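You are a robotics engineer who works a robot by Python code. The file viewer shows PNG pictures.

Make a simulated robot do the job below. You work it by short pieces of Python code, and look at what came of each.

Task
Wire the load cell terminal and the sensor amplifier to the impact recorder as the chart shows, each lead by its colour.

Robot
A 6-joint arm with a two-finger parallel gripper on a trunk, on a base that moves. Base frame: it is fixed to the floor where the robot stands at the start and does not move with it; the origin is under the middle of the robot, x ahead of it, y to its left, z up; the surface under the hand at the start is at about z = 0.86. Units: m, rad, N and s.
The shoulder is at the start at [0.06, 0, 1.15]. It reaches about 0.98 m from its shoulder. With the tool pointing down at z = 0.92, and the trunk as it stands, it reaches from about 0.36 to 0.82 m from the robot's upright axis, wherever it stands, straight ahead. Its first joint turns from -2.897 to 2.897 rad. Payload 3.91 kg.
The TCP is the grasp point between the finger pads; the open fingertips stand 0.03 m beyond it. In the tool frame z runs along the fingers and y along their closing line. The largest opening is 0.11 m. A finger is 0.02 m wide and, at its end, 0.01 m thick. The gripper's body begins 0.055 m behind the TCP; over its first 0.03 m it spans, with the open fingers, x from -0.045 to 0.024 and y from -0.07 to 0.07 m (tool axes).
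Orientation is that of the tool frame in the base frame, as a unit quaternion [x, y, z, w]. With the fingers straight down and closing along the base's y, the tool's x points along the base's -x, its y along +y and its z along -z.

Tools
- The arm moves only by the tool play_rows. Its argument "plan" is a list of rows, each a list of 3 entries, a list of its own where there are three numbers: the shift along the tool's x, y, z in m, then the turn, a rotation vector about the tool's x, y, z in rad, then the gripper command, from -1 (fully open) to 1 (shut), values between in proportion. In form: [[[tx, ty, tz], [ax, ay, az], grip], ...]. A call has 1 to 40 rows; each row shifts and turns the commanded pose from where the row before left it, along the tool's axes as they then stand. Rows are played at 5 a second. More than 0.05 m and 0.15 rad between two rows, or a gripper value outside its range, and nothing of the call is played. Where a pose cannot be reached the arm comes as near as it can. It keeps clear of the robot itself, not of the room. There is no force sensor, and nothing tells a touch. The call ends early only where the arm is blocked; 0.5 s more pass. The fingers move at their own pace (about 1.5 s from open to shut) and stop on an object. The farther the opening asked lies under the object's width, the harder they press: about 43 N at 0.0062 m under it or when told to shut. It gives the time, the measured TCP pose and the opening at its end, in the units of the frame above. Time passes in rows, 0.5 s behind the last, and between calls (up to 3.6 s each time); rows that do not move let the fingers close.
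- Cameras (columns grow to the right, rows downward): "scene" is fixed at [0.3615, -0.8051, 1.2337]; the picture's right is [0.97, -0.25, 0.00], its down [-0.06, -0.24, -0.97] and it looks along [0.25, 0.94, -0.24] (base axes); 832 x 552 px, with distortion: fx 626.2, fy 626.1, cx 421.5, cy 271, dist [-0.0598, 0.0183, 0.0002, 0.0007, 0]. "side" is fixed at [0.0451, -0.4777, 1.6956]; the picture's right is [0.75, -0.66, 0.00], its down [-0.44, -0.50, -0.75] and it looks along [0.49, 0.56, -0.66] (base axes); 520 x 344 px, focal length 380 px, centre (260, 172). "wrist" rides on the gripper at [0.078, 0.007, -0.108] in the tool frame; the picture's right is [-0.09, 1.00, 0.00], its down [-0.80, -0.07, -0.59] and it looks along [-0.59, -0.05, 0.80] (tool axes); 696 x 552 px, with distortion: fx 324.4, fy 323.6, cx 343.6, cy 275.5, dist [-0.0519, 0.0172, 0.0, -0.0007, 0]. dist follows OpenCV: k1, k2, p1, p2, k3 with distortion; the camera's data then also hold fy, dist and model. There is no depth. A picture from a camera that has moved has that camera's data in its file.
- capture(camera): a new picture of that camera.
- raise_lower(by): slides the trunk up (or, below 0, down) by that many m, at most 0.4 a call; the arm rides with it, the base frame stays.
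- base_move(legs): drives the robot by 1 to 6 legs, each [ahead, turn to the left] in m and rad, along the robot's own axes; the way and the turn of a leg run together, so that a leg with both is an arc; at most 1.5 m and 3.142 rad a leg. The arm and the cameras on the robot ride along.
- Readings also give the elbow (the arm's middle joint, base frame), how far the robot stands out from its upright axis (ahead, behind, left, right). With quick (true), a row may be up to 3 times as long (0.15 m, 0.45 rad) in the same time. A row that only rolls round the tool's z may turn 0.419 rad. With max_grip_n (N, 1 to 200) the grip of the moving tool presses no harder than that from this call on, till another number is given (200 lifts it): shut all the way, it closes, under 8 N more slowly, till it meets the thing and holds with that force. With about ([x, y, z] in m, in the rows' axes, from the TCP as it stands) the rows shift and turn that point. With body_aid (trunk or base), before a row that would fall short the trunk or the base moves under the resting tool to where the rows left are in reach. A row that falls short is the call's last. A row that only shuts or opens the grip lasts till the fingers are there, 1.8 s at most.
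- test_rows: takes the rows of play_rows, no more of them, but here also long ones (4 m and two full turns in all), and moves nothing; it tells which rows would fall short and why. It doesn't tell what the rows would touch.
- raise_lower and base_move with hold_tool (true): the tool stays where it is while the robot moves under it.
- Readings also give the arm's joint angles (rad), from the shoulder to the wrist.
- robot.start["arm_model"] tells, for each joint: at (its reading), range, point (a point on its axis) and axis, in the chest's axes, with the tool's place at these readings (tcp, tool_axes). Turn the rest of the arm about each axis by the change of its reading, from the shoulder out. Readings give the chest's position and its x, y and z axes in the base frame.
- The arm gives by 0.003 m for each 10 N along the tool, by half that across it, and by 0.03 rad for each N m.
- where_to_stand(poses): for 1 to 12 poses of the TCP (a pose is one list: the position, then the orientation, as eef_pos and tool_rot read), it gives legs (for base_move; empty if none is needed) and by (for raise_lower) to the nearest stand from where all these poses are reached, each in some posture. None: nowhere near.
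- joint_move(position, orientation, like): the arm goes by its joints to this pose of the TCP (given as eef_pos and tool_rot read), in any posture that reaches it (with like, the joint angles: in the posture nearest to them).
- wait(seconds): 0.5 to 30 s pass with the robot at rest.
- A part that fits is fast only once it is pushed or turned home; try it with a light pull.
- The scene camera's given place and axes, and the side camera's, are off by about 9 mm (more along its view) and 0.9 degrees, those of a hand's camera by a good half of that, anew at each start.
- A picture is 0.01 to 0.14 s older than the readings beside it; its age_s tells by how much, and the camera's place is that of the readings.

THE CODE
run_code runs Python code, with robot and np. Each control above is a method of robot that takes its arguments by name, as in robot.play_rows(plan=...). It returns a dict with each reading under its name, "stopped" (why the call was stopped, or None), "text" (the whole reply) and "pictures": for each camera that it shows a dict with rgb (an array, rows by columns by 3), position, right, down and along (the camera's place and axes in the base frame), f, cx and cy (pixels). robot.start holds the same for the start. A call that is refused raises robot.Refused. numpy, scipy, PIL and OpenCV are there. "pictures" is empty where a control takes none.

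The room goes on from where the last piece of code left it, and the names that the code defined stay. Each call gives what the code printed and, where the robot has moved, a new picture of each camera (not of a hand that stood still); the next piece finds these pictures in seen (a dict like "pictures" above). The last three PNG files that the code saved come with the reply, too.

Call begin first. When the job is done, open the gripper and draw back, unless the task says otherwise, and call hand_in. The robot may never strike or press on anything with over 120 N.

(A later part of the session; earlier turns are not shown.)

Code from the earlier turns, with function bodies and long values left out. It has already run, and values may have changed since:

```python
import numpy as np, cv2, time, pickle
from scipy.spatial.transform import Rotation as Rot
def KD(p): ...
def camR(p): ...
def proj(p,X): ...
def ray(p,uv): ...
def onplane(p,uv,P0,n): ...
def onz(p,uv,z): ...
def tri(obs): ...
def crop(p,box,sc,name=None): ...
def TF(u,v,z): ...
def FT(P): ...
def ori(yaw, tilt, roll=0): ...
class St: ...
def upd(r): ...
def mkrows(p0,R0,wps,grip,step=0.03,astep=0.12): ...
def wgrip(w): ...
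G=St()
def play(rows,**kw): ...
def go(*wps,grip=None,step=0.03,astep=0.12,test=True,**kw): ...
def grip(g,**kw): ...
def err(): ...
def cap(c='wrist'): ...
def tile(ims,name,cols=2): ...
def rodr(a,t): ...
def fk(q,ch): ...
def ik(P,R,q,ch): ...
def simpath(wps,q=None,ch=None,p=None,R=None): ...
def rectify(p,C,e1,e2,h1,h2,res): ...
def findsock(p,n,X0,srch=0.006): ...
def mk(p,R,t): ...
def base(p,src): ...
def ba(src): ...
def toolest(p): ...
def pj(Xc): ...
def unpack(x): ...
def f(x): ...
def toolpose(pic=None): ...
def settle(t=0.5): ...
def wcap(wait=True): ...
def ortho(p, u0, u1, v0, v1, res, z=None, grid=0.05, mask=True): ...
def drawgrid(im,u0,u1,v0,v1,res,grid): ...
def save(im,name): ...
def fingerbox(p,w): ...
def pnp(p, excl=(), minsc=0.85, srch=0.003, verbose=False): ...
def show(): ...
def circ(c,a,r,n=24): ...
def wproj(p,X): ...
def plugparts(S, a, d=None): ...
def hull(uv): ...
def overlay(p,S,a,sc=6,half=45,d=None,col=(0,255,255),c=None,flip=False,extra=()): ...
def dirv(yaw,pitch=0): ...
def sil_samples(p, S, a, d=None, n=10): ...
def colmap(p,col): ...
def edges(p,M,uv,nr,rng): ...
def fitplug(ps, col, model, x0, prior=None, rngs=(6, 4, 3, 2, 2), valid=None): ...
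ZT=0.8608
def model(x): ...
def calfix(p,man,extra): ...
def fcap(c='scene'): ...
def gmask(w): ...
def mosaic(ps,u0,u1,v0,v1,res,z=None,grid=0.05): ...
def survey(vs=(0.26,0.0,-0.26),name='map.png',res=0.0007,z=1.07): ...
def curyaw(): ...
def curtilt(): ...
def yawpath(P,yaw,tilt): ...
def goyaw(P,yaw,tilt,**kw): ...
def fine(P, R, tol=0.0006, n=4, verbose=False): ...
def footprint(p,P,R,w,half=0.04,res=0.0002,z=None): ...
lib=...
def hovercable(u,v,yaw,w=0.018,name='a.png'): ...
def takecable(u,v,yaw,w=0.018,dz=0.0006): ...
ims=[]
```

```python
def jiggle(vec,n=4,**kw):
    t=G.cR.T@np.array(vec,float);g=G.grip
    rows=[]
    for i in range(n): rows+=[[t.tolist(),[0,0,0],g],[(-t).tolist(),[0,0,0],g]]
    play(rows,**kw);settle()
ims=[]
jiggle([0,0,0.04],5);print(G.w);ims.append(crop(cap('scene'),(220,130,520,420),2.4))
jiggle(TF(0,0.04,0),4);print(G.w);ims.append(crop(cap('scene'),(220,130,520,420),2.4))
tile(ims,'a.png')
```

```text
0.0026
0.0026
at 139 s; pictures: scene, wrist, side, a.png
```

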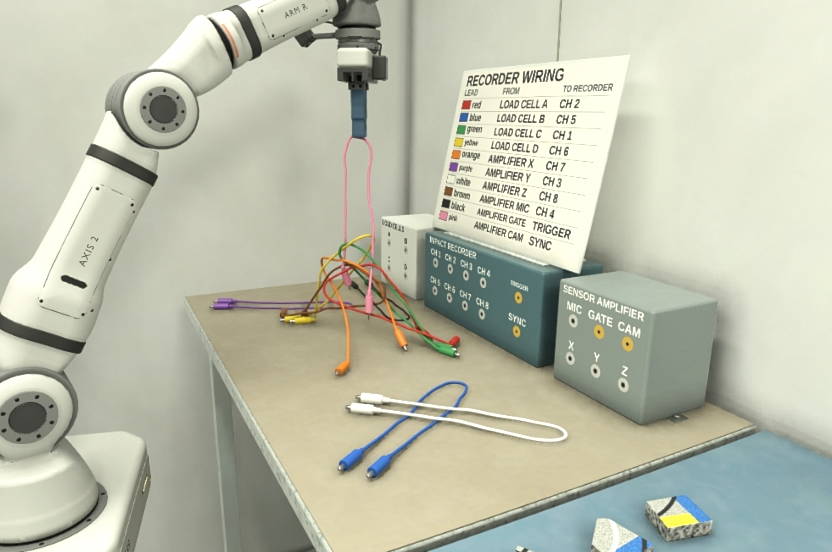

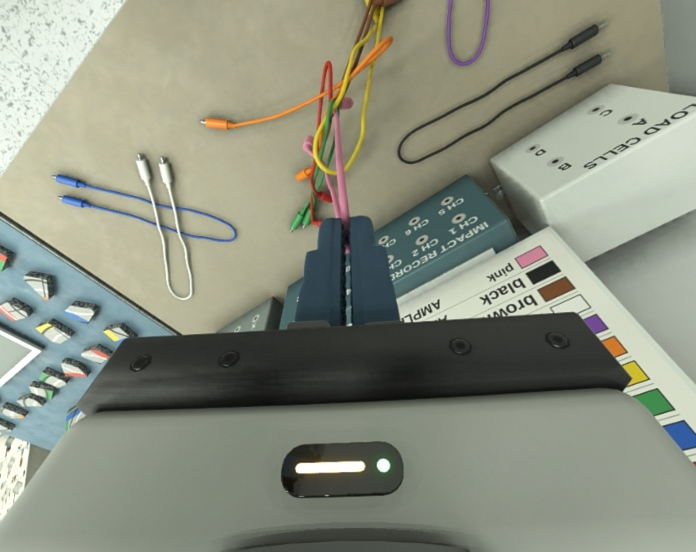

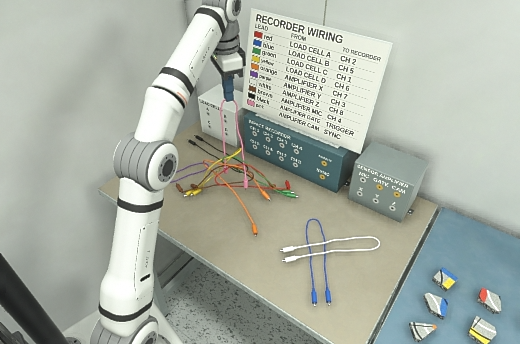

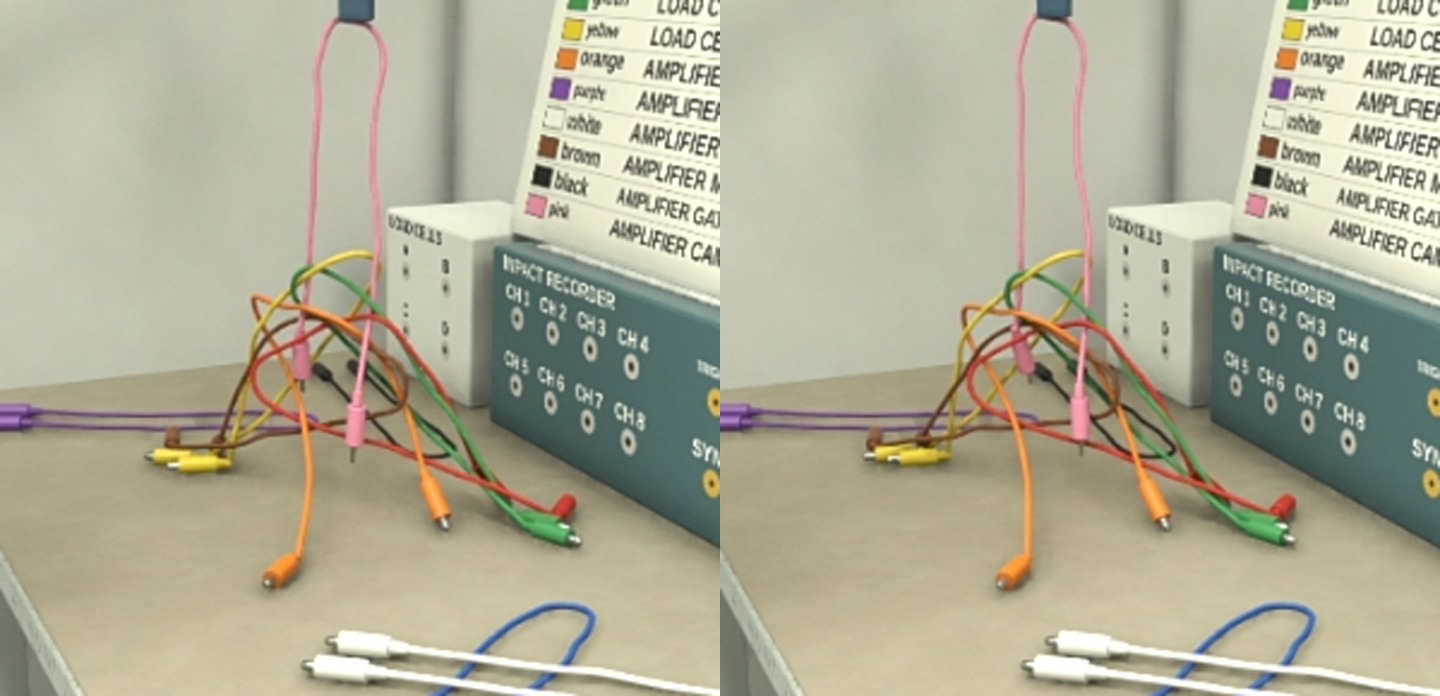

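```python
ims=[]
for dz in (0.03,0.03):
    go((G.cp+[0,0,dz],G.cR),step=0.015);jiggle([0,0,0.045],3);print(G.w,G.q);ims.append(crop(cap('scene'),(220,130,520,420),2.4))
tile(ims,'a.png')
```

```text
Traceback (most recent call last):
  File "code24", line 4, in <module>
    go((G.cp+[0,0,dz],G.cR),step=0.015);jiggle([0,0,0.045],3);print(G.w,G.q);ims.append(crop(cap('scene'),(220,130,520,420),2.4))
    ~~^^^^^^^^^^^^^^^^^^^^^^^^^^^^^^^^^
RuntimeError: would fall short: row 1, 2, 3 (row 1: joint 5 at its end (1 is at the shoulder); short by 0.009 m and 0.0 rad; the last pose is in reach with the trunk moved by 0.1 m; with body_aid the robot looks for a place from which the rows are in reach)
at 140 s; pictures: scene, wrist, side
```

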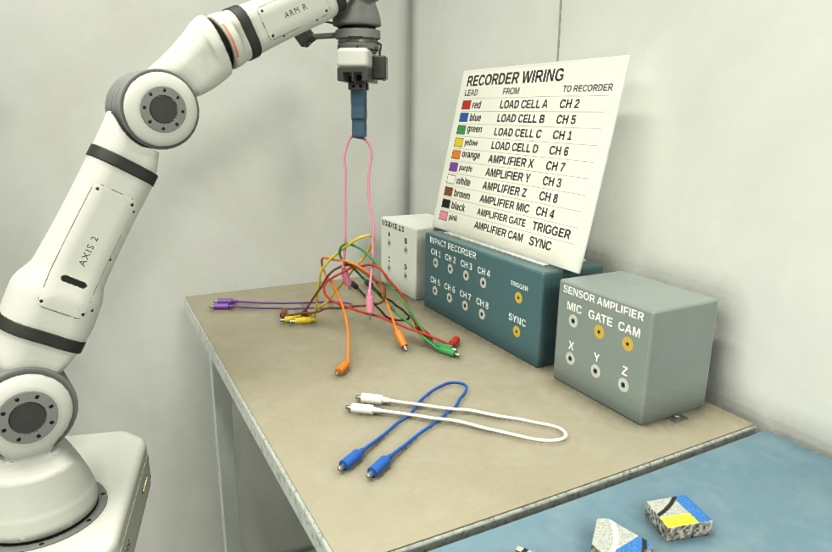

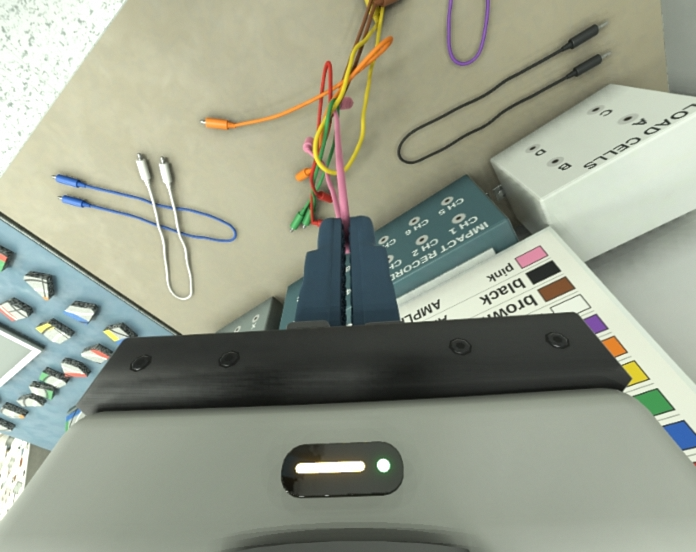

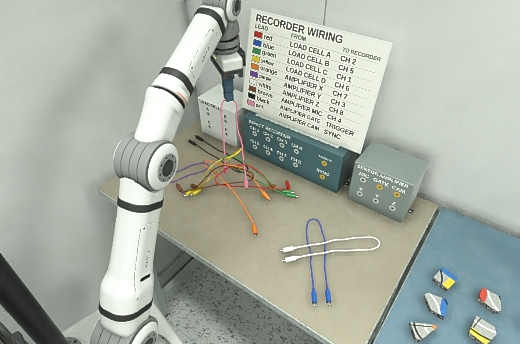

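```python
print(G.r['text']);print(err(),FT(G.cp),FT(G.p))
```

```text
time: 138.0
eef_pos: [0.5261, 0.2055, 1.2236]
tool_rot: [0.164, 0.986, 0.004, 0.006]
gripper_width: 0.0026
joint angles: [-0.414, 0.4, 0.0, 0.719, 0.002, 2.007, 0.745]
elbow: [0.2352, 0.0764, 1.2314]
trunk travel left (down, up): [-0.305, 0.305]
robot x, y, heading: [-0.0002, 0.0002, -0.003]
stands out: [0.578, 0.26, 0.266, 0.263]
chest position: [0.0006, 0.0006, 0.8792]
chest axes: [[1.0, 0.0, -0.0002], [0.0, 1.0, 0.0], [0.0002, 0.0, 1.0]]
(array([-1.1, 31.7, 22.8]), array([ -9.9, -10.5,  -1.7])) [0.56   0.05   1.2008] [0.5589 0.0817 1.2236]
at 140 s; pictures: none, as the robot has not moved
```

```python
lib = r'''
def resync():
    P,R=toolpose();G.cp=P.copy();G.cR=R.copy()
def play(rows,lim=0.008,**kw):
    r=None
    for i in range(0,len(rows),40):
        ch=rows[i:i+40]
        r=robot.play_rows(plan=ch,**kw);upd(r);G.last=r['text']
        for t,a,g in ch:
            G.cp=G.cp+G.cR@np.array(t);G.cR=G.cR@Rot.from_rotvec(a).as_matrix();G.grip=g
        if r['stopped'] or 'short' in r['text']:
            resync();raise RuntimeError(str(r['stopped'])+' '+r['text'])
        if np.linalg.norm(G.p-G.cp)>lim: print('WARN off by',err())
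    return r
def trunk(by):
    r=robot.raise_lower(by=by,hold_tool=True);upd(r);G.dz+=by;settle();print('trunk',G.r['chest position'],err())
def jiggle(vec,n=4,**kw):
    t=G.cR.T@np.array(vec,float);g=G.grip
    rows=[]
    for i in range(n): rows+=[[t.tolist(),[0,0,0],g],[(-t).tolist(),[0,0,0],g]]
    tt=robot.test_rows(plan=rows[:2])['text']
    if not tt.startswith('every'): raise RuntimeError(tt)
    play(rows,**kw);settle()
'''
open('lib10.py','w').write(lib); exec(lib)
resync();trunk(0.17)
go((TF(0.56,0.06,G.cp[2]),ori(-32,0)),step=0.01)
ims=[]
for dz in (0.025,0.03):
    go((G.cp+[0,0,dz],G.cR),step=0.015);jiggle([0,0,0.045],3);print(G.w,G.q,err());ims.append(crop(cap('scene'),(220,130,520,420),2.4))
tile(ims,'a.png')
```

```text
trunk [0.0007, -0.0006, 1.0488] (array([ 0.6,  0.7, -1. ]), array([ 1.4, -0.2, -0.4]))
0.0026 [-0.377  0.26   0.     1.342 -0.002  1.546  0.707] (array([ 2.9,  2.6, -1.5]), array([ 4.6,  3.3, -1.7]))
0.0026 [-0.377  0.257  0.     1.262 -0.002  1.63   0.707] (array([-2.6,  1. , -0.9]), array([ 4.6,  3.3, -1.7]))
at 156 s; pictures: scene, wrist, side, a.png
```

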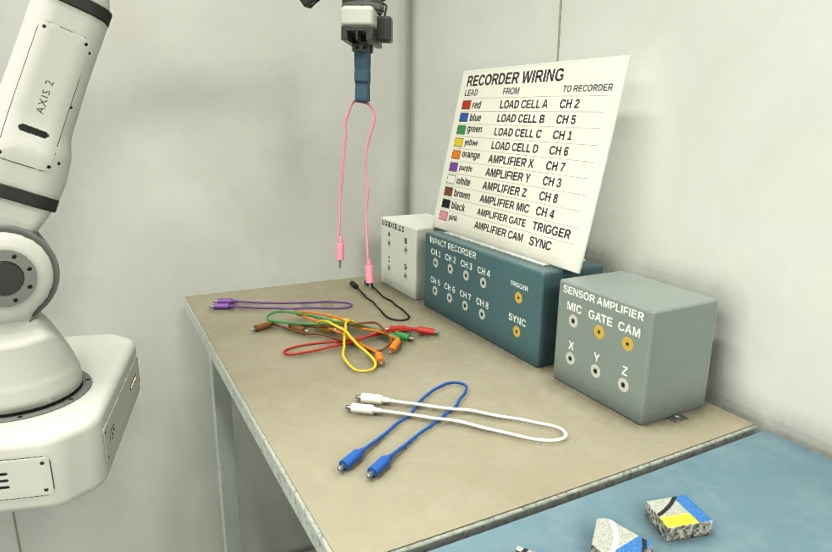

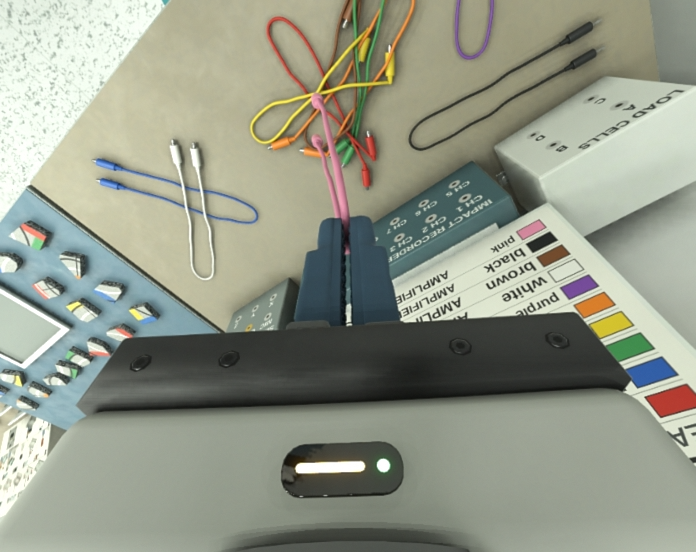

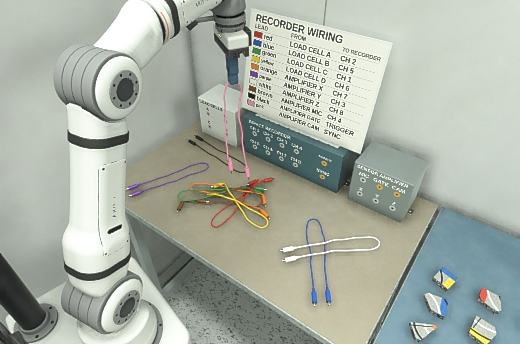

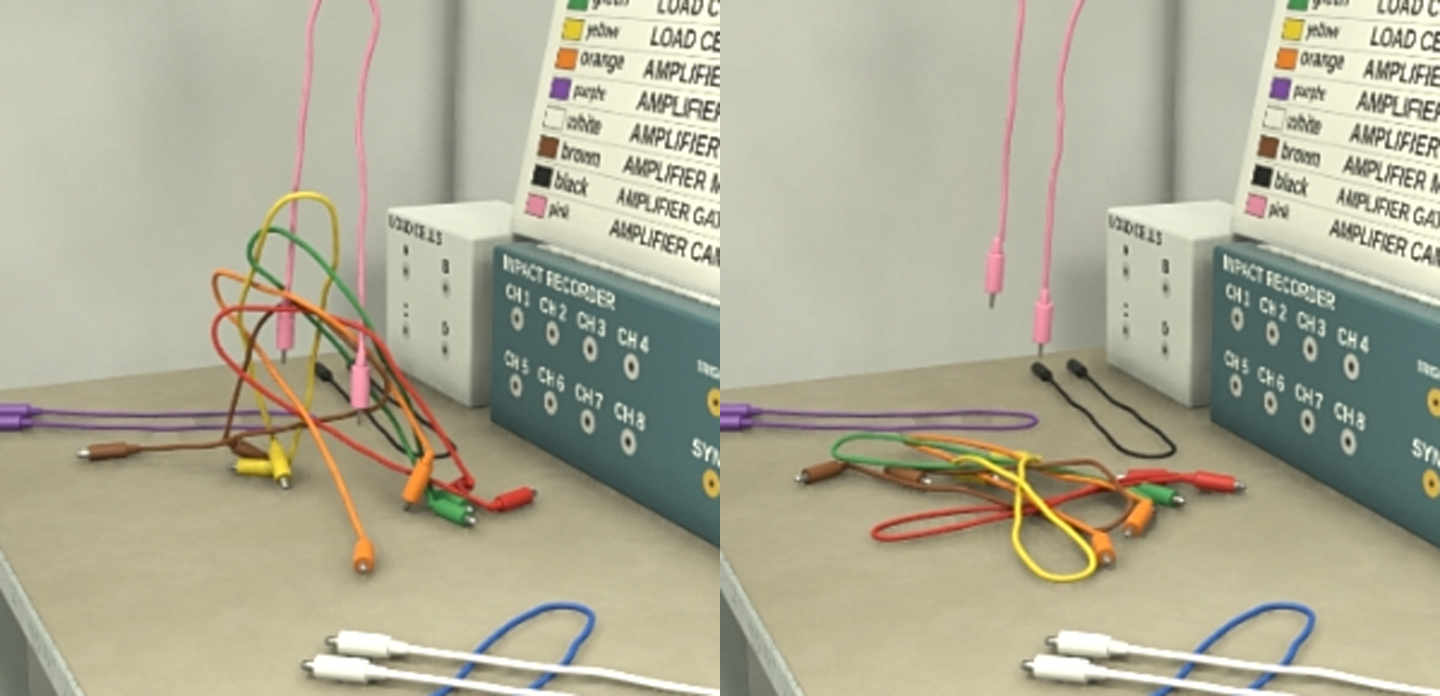

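```python
lib = r'''
def laydown(u0,v0,u1,v1,L=0.29,yaw=None,ims=None,zend=0.008):
    d=np.array([u1-u0,v1-v0]);dist=np.linalg.norm(d);d/=dist
    if yaw is None:
        yaw=np.degrees(np.arctan2(d[1],d[0]))+90;yaw+=180*np.round((curyaw()-yaw)/180)
    R=ori(yaw,0)
    goyaw(TF(u0,v0,G.cp[2]),yaw,0,step=0.02,astep=0.08);settle(2.0)
    go((TF(u0,v0,ZT+0.03+L+0.015),R),step=0.015);settle(1.0)
    if ims is not None: ims.append(cap('side')['rgb'])
    w=[]
    for ph in np.radians([6,14,22,30,40,50,60,70,80,90]):
        s_=dist*np.sin(ph)*(0.82+0.18*np.sin(ph));h=(L-0.005)*np.cos(ph)*(1-0.25*np.sin(ph))+zend*np.sin(ph)
        w.append((TF(u0+d[0]*s_,v0+d[1]*s_,ZT+0.03+h),R))
    go(*w,step=0.015);settle()
def release(w=0.02,up=0.10):
    grip(wgrip(w));settle();go((G.cp+[0,0,0.03],G.cR),step=0.01);go((G.cp+[0,0,up-0.03],G.cR))
'''
open('lib11.py','w').write(lib); exec(lib)
ims=[]
laydown(0.62,0.345,0.355,0.40,ims=ims)
print(G.q,err())
```

```text
Traceback (most recent call last):
  File "code27", line 21, in <module>
    laydown(0.62,0.345,0.355,0.40,ims=ims)
    ~~~~~~~^^^^^^^^^^^^^^^^^^^^^^^^^^^^^^^
RuntimeError: would fall short: row 16, 17, 18 (row 16: joint 5 at its end (1 is at the shoulder); short by 0.007 m and 0.035 rad; the last pose is in reach with the trunk moved by 0.05 m; with body_aid the robot looks for a place from which the rows are in reach)
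at 160 s; pictures: scene, wrist, side
```

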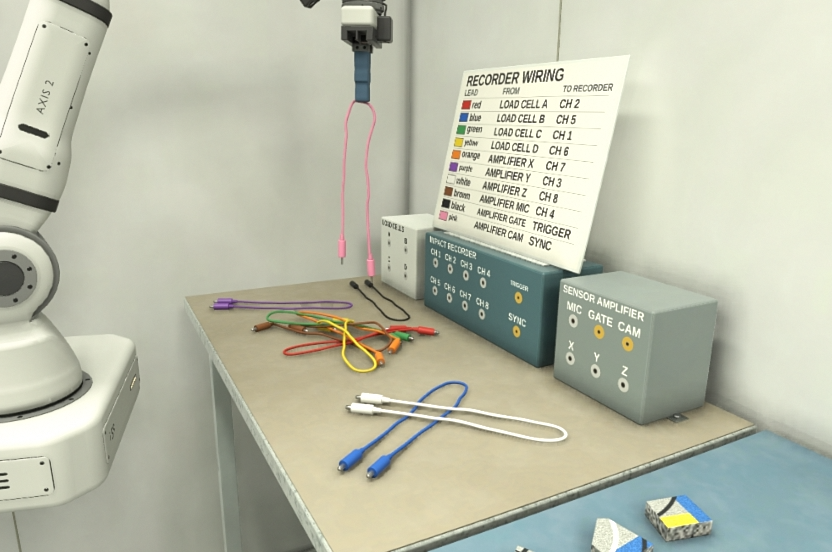

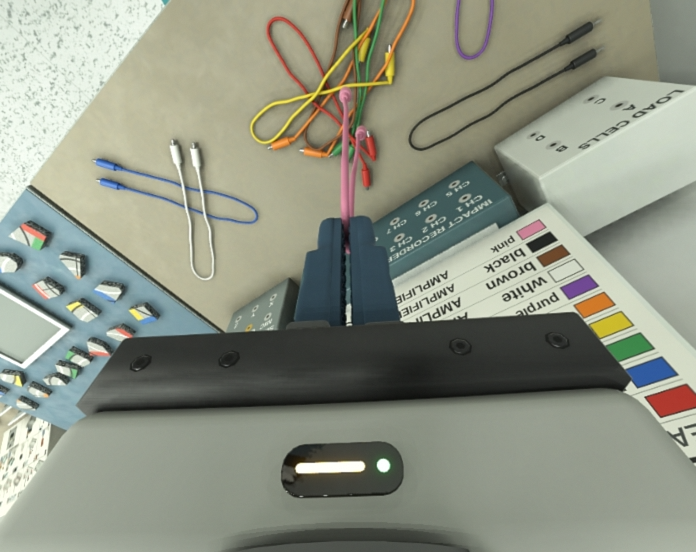

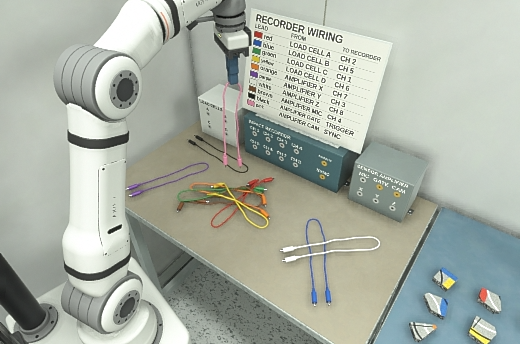

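```python
go((TF(0.56,0.13,G.cp[2]-0.02),G.cR),(TF(0.57,0.18,ZT+0.375),G.cR),step=0.015)
ims=[]
laydown(0.62,0.345,0.355,0.40,ims=ims)
print(G.q,err())
```

```text
[-1.175  0.562  0.     1.895  0.     0.686  2.719] (array([-1. , -0.7,  0.8]), array([ 1.4, -1.4, -2.9]))
at 187 s; pictures: scene, wrist, side
```

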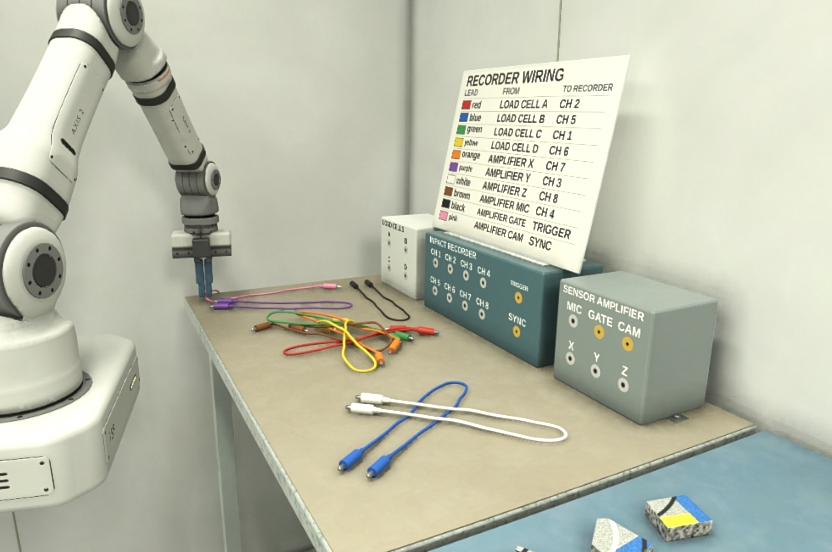

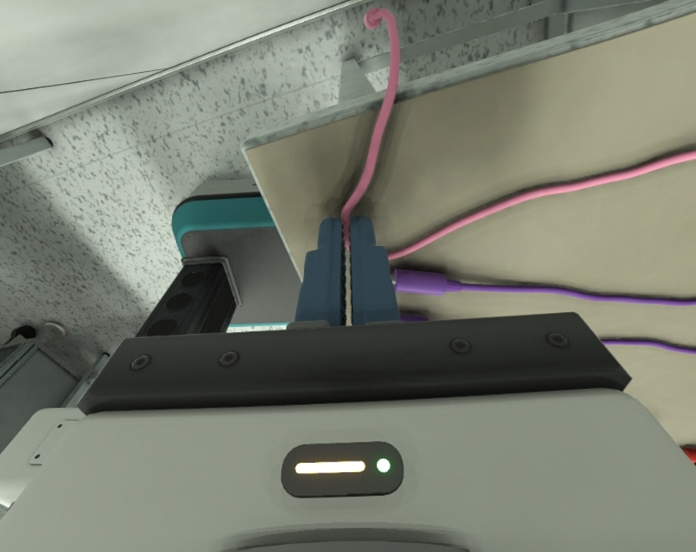

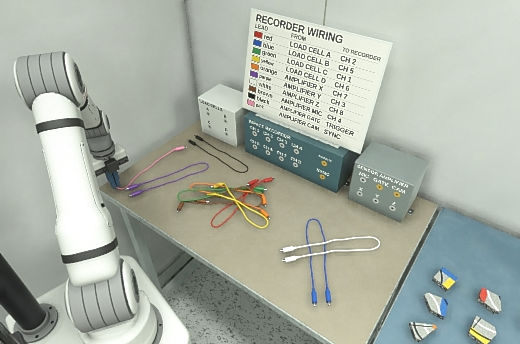

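```python
R=G.cR
go((TF(0.37,0.41,ZT+0.12),R),(TF(0.40,0.42,ZT+0.22),R),(TF(0.45,0.42,ZT+0.31),R),(TF(0.50,0.40,ZT+0.35),R),(TF(0.58,0.36,ZT+0.335),R),step=0.012);settle(2)
save(crop(cap('scene'),(180,120,480,340),3),'a.png')
```

```text
at 200 s; pictures: scene, wrist, side, a.png
```

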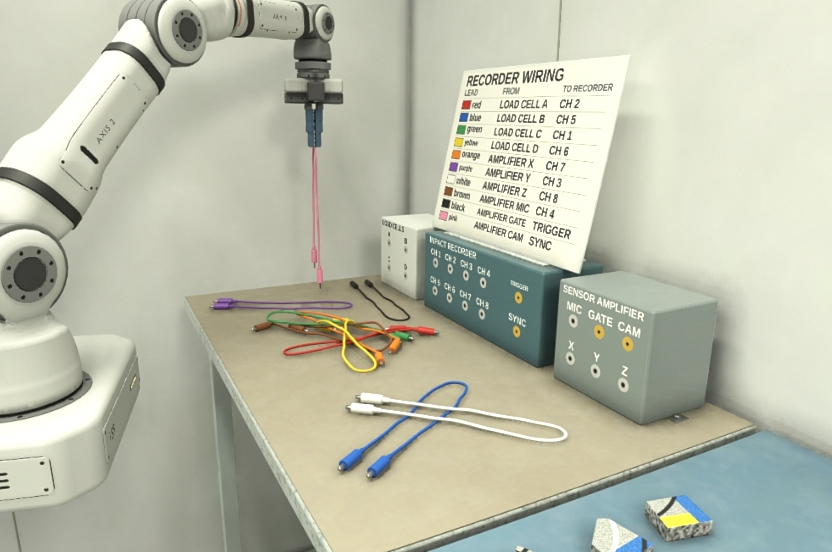

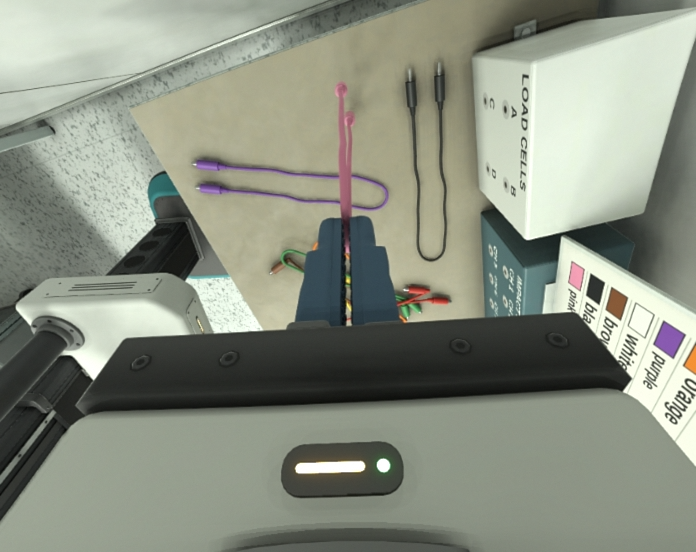

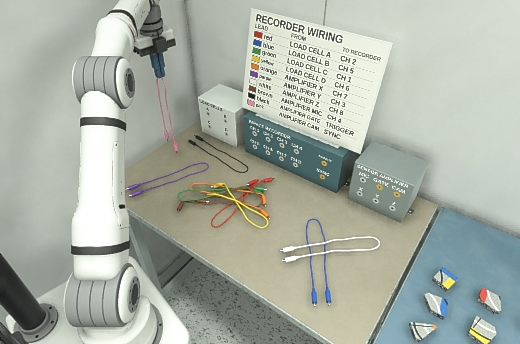

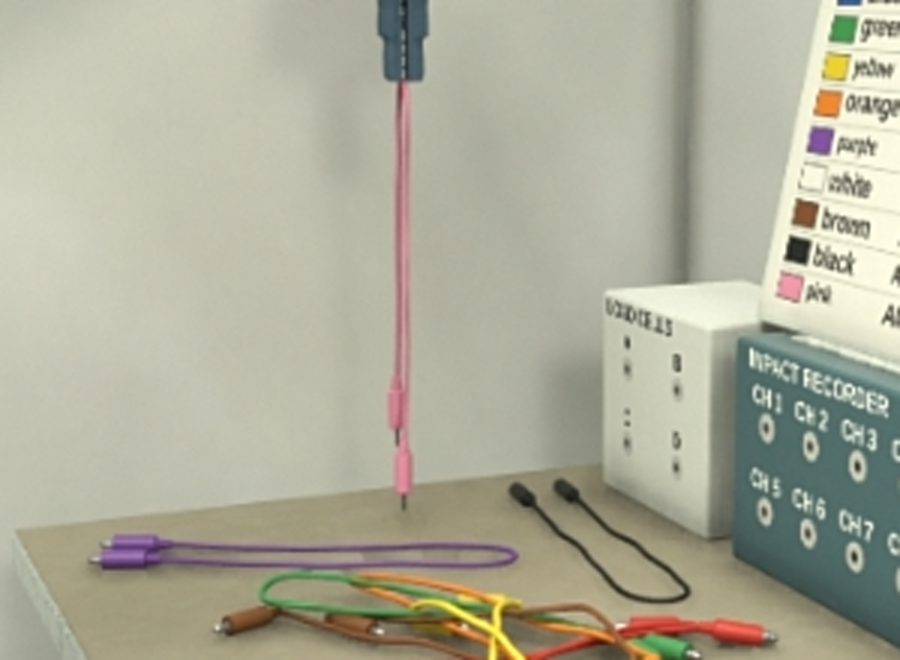

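```python
p=wcap();print('wall',FT(onz(p,[(100,88),(330,0)],0.0)))
R=ori(-95,0)
def lay(u0,v0,u1,v1,R,prof):
    d=np.array([u1-u0,v1-v0]);d/=np.linalg.norm(d)
    go(*[(TF(u0+d[0]*s_,v0+d[1]*s_,ZT+0.03+h),R) for s_,h in prof],step=0.012);settle()
lay(0.60,0.345,0.36,0.385,R,[(0,0.31)]);settle(2)
lay(0.60,0.345,0.36,0.385,R,[(0.02,0.275),(0.045,0.24),(0.08,0.205),(0.12,0.165)])
```

```text
wall [[-0.2728  0.5614  0.    ]
 [ 0.5914  0.557   0.    ]]
at 215 s; pictures: scene, wrist, side
```

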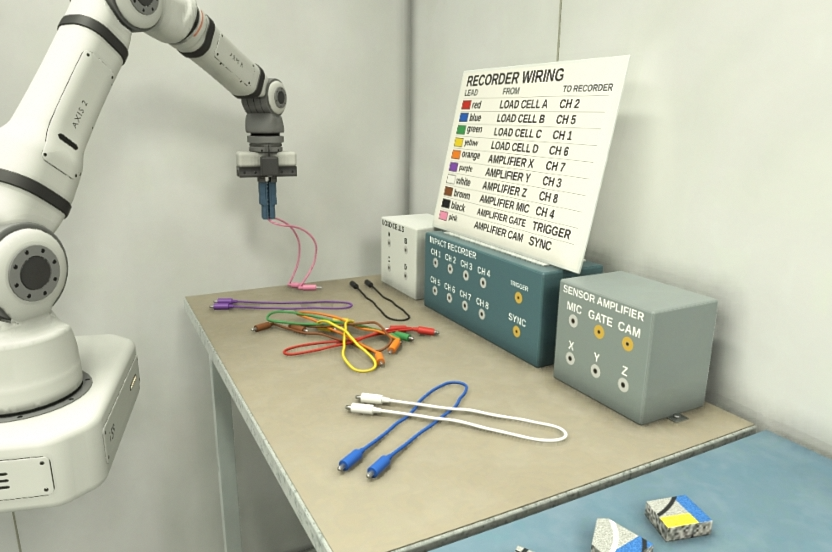

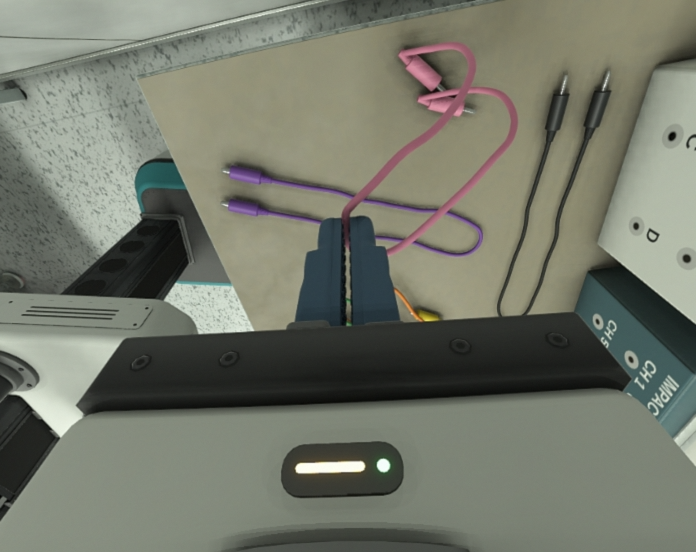

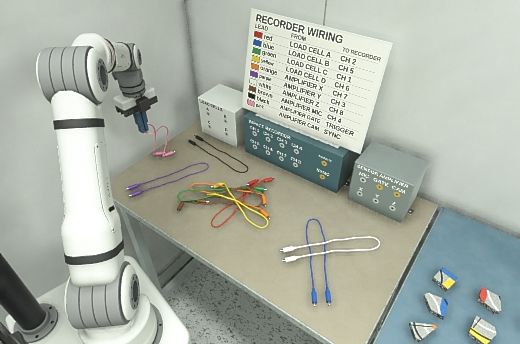

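```python
lay(0.60,0.345,0.36,0.385,R,[(0.17,0.12),(0.21,0.07),(0.235,0.03),(0.24,0.006)])
s1=cap('wrist')['rgb']
release()
survey(vs=(0.26,0.02),res=0.0006);
```

```text
at 236 s; pictures: scene, wrist, side, map.png
```

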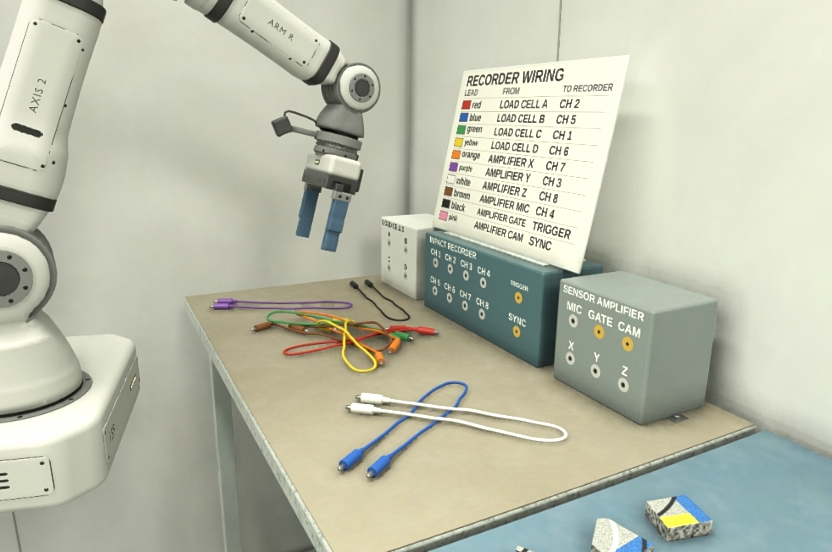

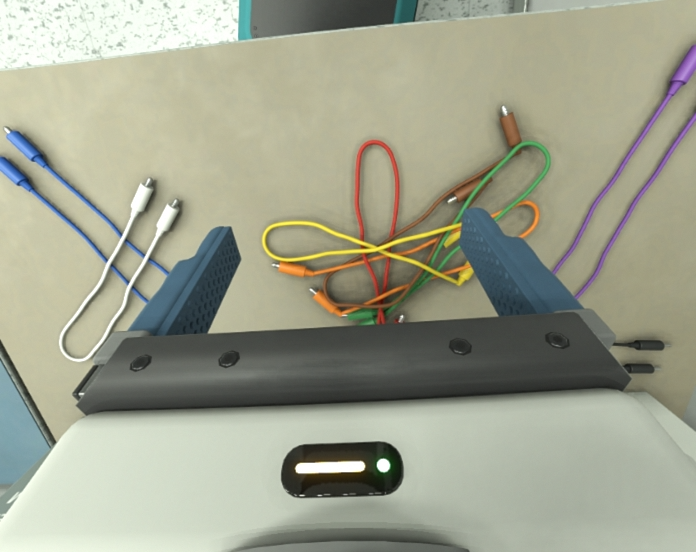

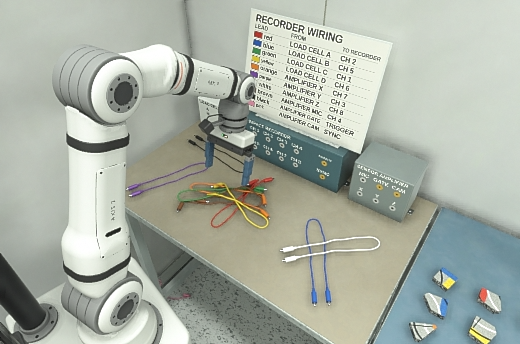

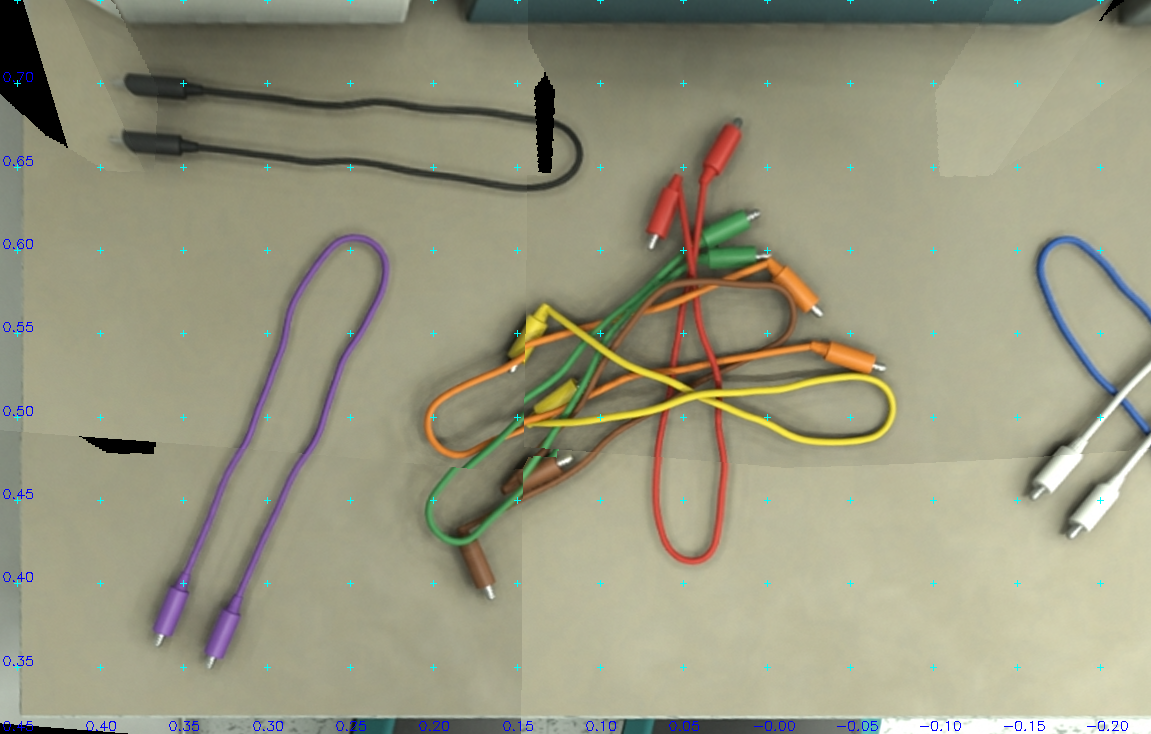

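```python
save(s1,'a.png')
sd=fcap('side');crop(sd,(130,230,260,344),8,'b.png')
print(FT(onz(sd,[(187,296)],0.005)),onz(sd,[(187,296)],0.005))
```

```text
[[0.5035 0.3942 0.005 ]] [[0.4018 0.4975 0.005 ]]
at 236 s; pictures: a.png, b.png
```

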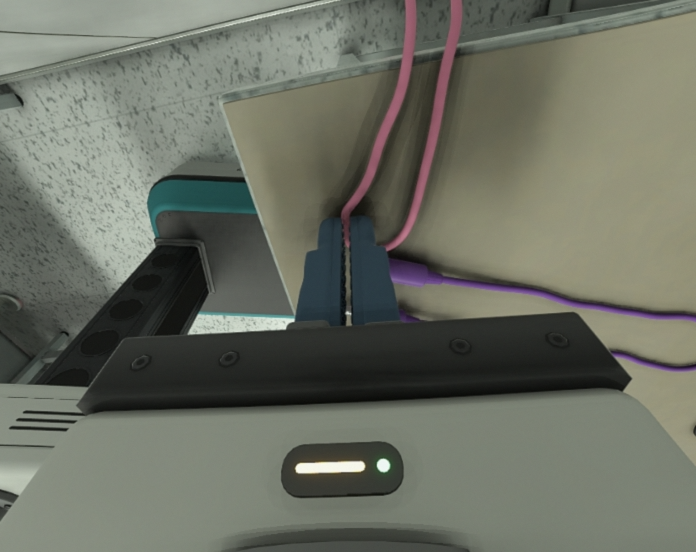

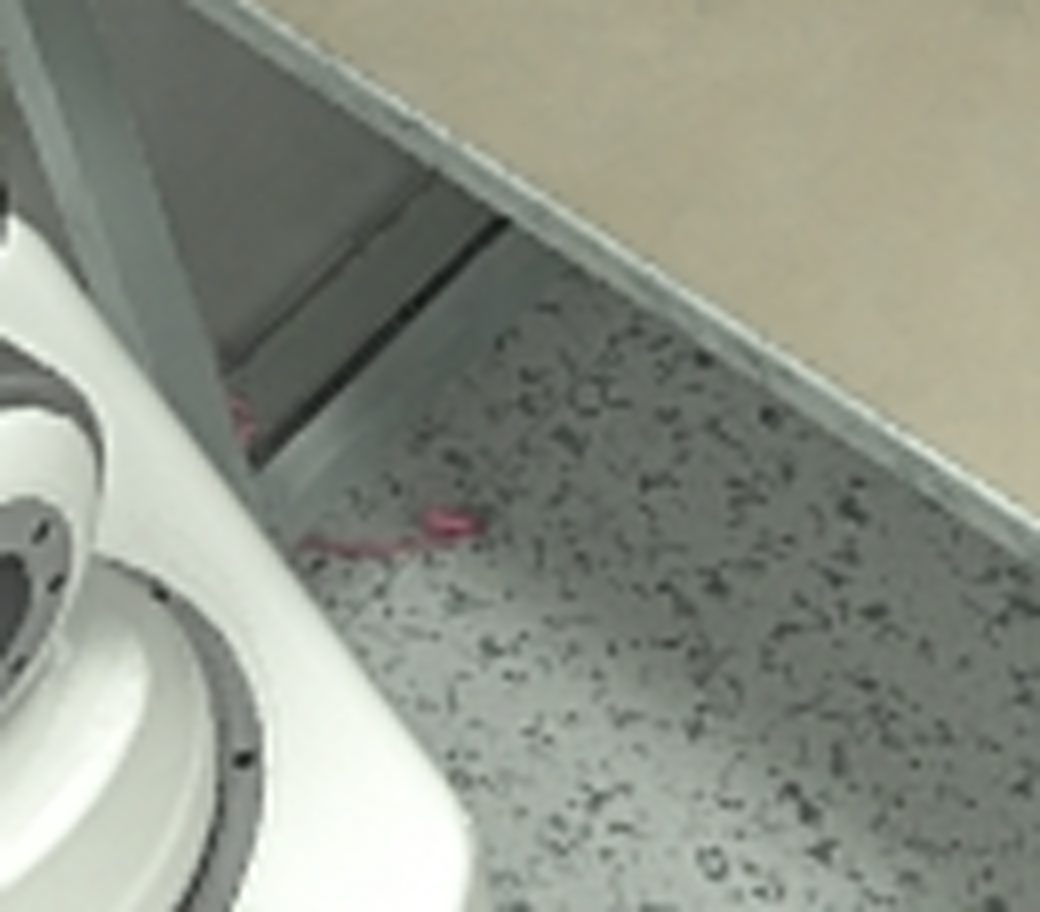

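```python
goyaw(TF(0.36,0.25,1.05),10,-10,grip=-1);goyaw(TF(0.25,0.33,1.0),10,-10);f1=wcap()
goyaw(TF(0.22,0.42,1.0),0,-10);f2=wcap()
print(G.r['text'])
tile([crop(f1,(200,0,560,330),2.5),crop(f2,(160,0,520,330),2.5)],'a.png')
```

```text
time: 241.1
eef_pos: [0.1192, 0.4567, 1.0009]
tool_rot: [-0.111, 0.99, -0.012, -0.09]
gripper_width: 0.1098
joint angles: [-1.368, 0.34, 0.0, 1.937, 0.201, 0.953, 1.021]
elbow: [0.097, 0.166, 1.4129]
trunk travel left (down, up): [-0.475, 0.135]
robot x, y, heading: [-0.0002, 0.0002, -0.003]
stands out: [0.26, 0.26, 0.53, 0.263]
chest position: [0.0005, -0.0006, 1.0488]
chest axes: [[1.0, 0.0, 0.0], [0.0, 1.0, -0.0001], [0.0, 0.0001, 1.0]]
at 241 s; pictures: scene, wrist, side, a.png
```

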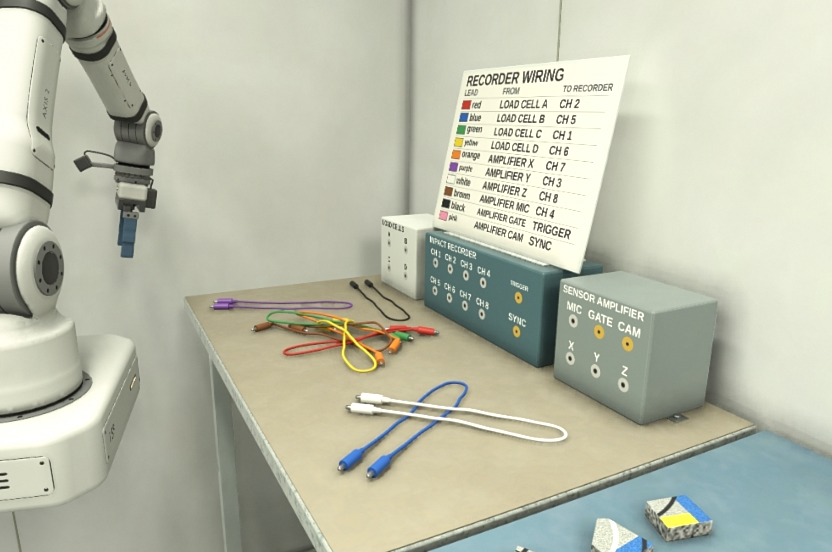

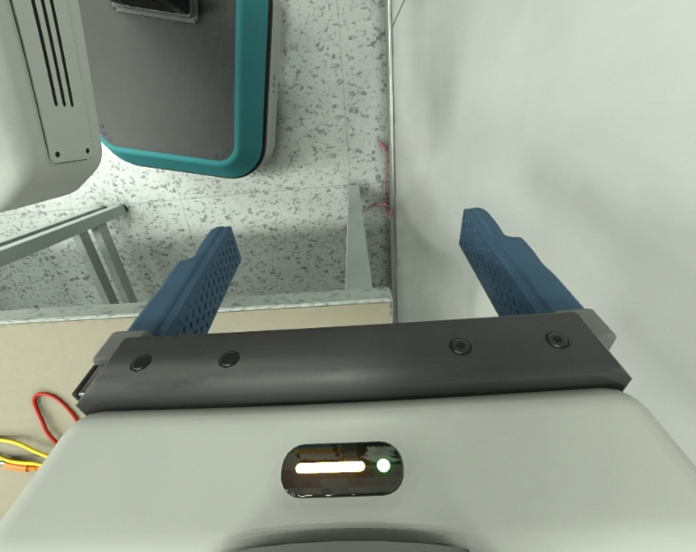

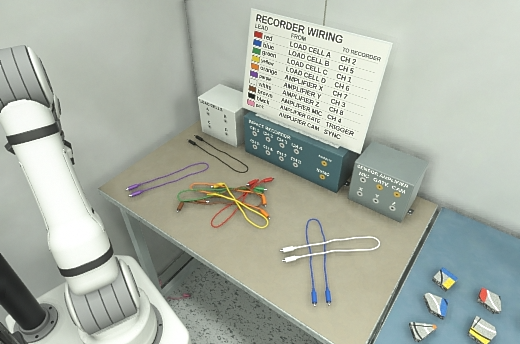

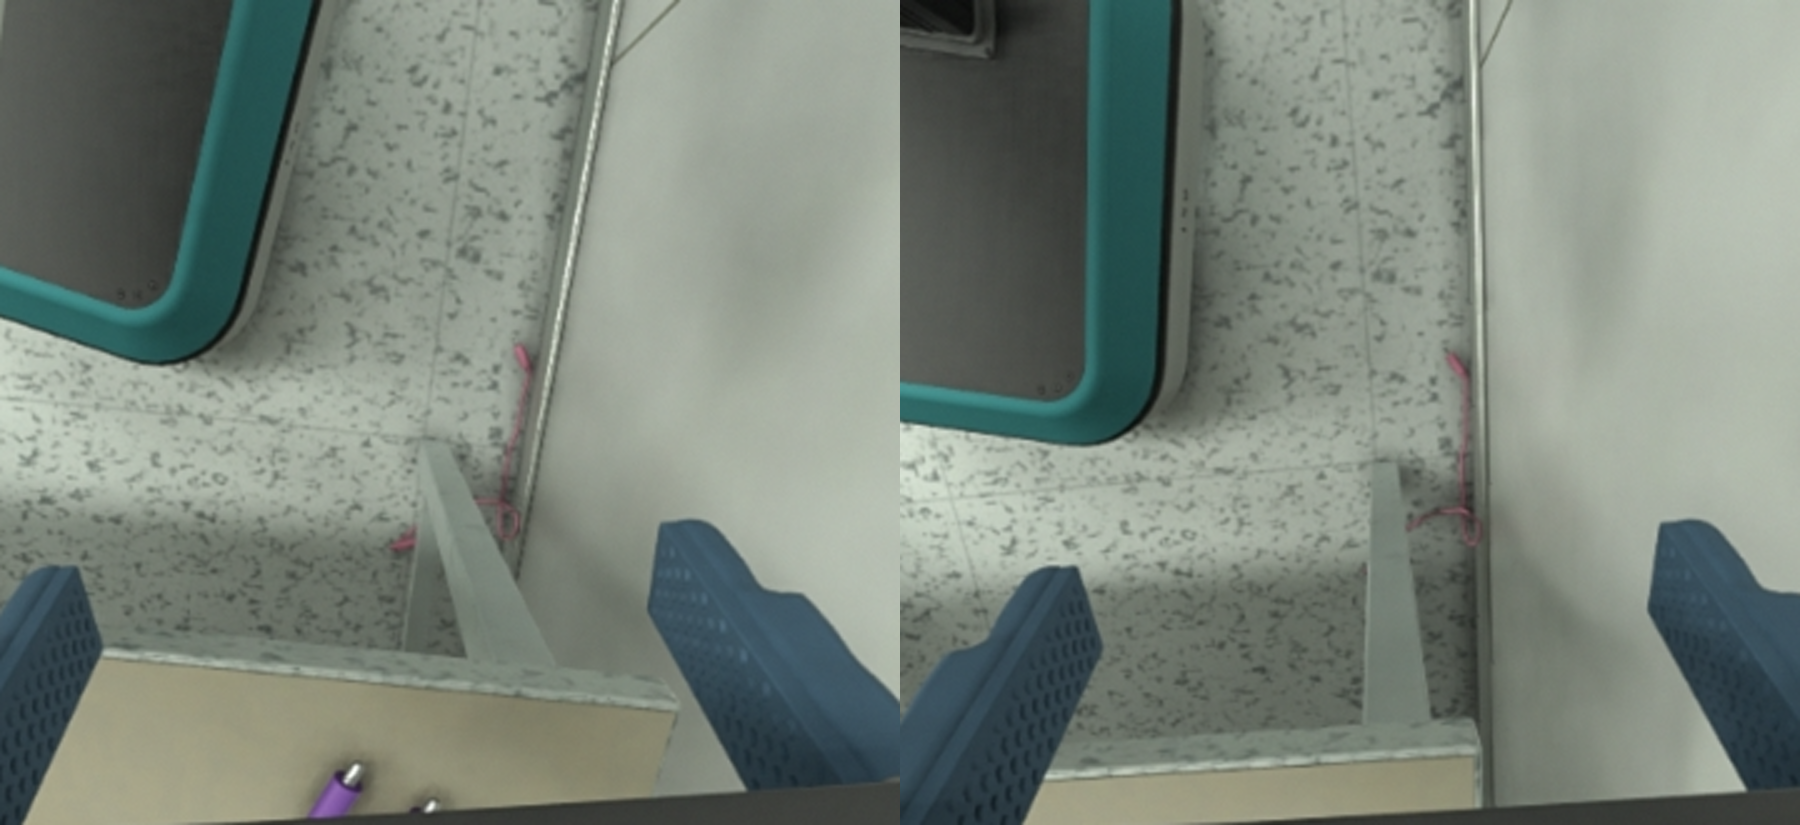

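```python
for nm,a,b in [('plug1',(408.4,143),(382.8,146)),('loop',(403,215),(388,218)),('legfoot',(373,176),(353.5,185))]:
    print(nm,FT(onz(f1,[a],0.005)),FT(onz(f2,[b],0.005)))
print('wall foot',FT(onz(f2,[(386,60),(388,180)],0.0)))
lib = r'''
def armpts(q,ch):
    P,R,J,pts=fk(q,ch);out=[]
    sh,el,f0,wr=pts[1],pts[2],pts[3],pts[4]
    for t in np.linspace(0,1,6): out.append((sh+(el-sh)*t,0.075))
    for t in np.linspace(0,1,6): out.append((el+(wr-el)*t,0.06))
    for z in(-0.17,-0.13): out.append((P+R@[0,0,z],0.05))
    for x in(-0.045,0.026):
        for y in(-0.075,0.075):
            for z in(-0.055,-0.115): out.append((P+R@[x,y,z],0.0))
    out.append((P+R@[0.085,0.007,-0.118],0.03))
    return out
def boxd(p,lo,hi): return np.linalg.norm(np.maximum(np.maximum(np.array(lo)-p,p-np.array(hi)),0))
def clear(Q,ch):
    res={}
    for q in Q:
        for X,r in armpts(q,ch):
            t=FT(X)
            for k,d in dict(wall=0.545-t[1],top=boxd(t,(0.32,-0.45,0.76),(0.95,0.45,0.861)),leg=boxd(t,(0.34,0.37,0),(0.40,0.43,0.8)),floor=t[2],base=boxd(X,(-0.26,-0.263,0),(0.26,0.263,0.27))).items():
                res[k]=min(res.get(k,9),round(d-r,3))
    return res
'''
open('lib12.py','w').write(lib); exec(lib)
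Q=simpath(yawpath(TF(0.18,0.40,1.0),74,0));print(Q[-1],clear(Q,[0,0,1.05]))
for h in (0.9,0.75,0.58): print(clear(Q[-1:],[0,0,h]))
Q2=simpath([(TF(0.185,0.42,0.35),ori(74,0)),(TF(0.195,0.45,0.2),ori(74,25)),(TF(0.21,0.50,0.05),ori(74,40))],Q[-1],[0,0,0.58],TF(0.18,0.40,0.53),ori(74,0))
print(np.round(Q2[::2],2),clear(Q2,[0,0,0.58]))
```

```text
plug1 [[0.2465 0.5225 0.005 ]] [[0.2472 0.5241 0.005 ]]
loop [[0.4841 0.5462 0.005 ]] [[0.4886 0.5344 0.005 ]]
legfoot [[0.3617 0.4229 0.005 ]] [[0.3644 0.4209 0.005 ]]
wall foot [[0.007  0.5428 0.    ]
 [0.3576 0.5384 0.    ]]
[-1.5135  0.2456  2.0694 -0.0001  0.8267 -0.0054] {'wall': np.float64(0.039), 'top': np.float64(0.192), 'leg': np.float64(0.256), 'floor': np.float64(0.975), 'base': np.float64(0.705)}
{'wall': np.float64(0.08), 'top': np.float64(0.072), 'leg': np.float64(0.131), 'floor': np.float64(0.825), 'base': np.float64(0.555)}
{'wall': np.float64(0.08), 'top': np.float64(0.056), 'leg': np.float64(0.076), 'floor': np.float64(0.675), 'base': np.float64(0.405)}
{'wall': np.float64(0.08), 'top': np.float64(0.082), 'leg': np.float64(0.076), 'floor': np.float64(0.505), 'base': np.float64(0.235)}
[[-1.51  0.28  2.08 -0.    0.78 -0.01]
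 [-1.51  0.35  2.1  -0.    0.69 -0.01]
 [-1.51  0.43  2.11 -0.    0.6  -0.01]
 [-1.51  0.51  2.11 -0.    0.52 -0.01]
 [-1.51  0.6   2.1  -0.    0.45 -0.  ]
 [-1.51  0.67  2.11  0.    0.3  -0.01]
 [-1.51  0.76  2.14  0.01  0.09 -0.02]
 [-1.51  0.85  2.15 -0.01 -0.13  0.01]
 [-1.51  0.96  2.14 -0.01 -0.34  0.  ]
 [-1.51  1.08  2.09 -0.01 -0.5  -0.  ]
 [-1.51  1.19  2.01 -0.01 -0.6  -0.  ]
 [-1.51  1.31  1.92 -0.01 -0.69 -0.  ]
 [-1.51  1.42  1.82 -0.01 -0.76 -0.  ]] {'wall': np.float64(0.025), 'top': np.float64(0.083), 'leg': np.float64(0.07), 'floor': np.float64(0.056), 'base': np.float64(0.063)}
at 241 s; pictures: none, as the robot has not moved
```

```python
go((TF(0.19,0.38,1.0),ori(0,0)),step=0.02);goyaw(TF(0.18,0.39,1.0),74,0)
for by in(-0.25,-0.21):
    r=robot.raise_lower(by=by);upd(r);G.dz+=by;G.cp=G.cp+[0,0,by];settle();print(r['stopped'],G.r['chest position'],err())
go((TF(0.185,0.41,0.36),ori(74,0)),step=0.02)
f3=wcap();print(G.r['text'])
save(ortho(f3,0.1,0.55,0.35,0.6,0.0005,z=0.004),'a.png')
```

```text
None [-0.0004, -0.0002, 0.8017] (array([-0.6, -0.9,  0.8]), array([0.1, 5.7, 1.7]))
None [-0.0006, 0.0005, 0.5914] (array([-1.8, -1.6,  1.6]), array([0.1, 5.7, 1.7]))
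time: 254.9
eef_pos: [0.0855, 0.4404, 0.3609]
tool_rot: [-0.688, 0.726, -0.002, -0.002]
gripper_width: 0.1098
joint angles: [-1.511, 0.628, 0.0, 2.117, 0.0, 0.401, -0.005]
elbow: [0.0764, 0.2633, 0.8923]
trunk travel left (down, up): [-0.015, 0.595]
robot x, y, heading: [-0.0002, 0.0002, -0.003]
stands out: [0.26, 0.26, 0.49, 0.263]
chest position: [-0.0006, 0.0006, 0.5914]
chest axes: [[1.0, 0.0, 0.0], [0.0, 1.0, -0.0001], [0.0, 0.0001, 1.0]]
at 255 s; pictures: scene, wrist, side, a.png
```

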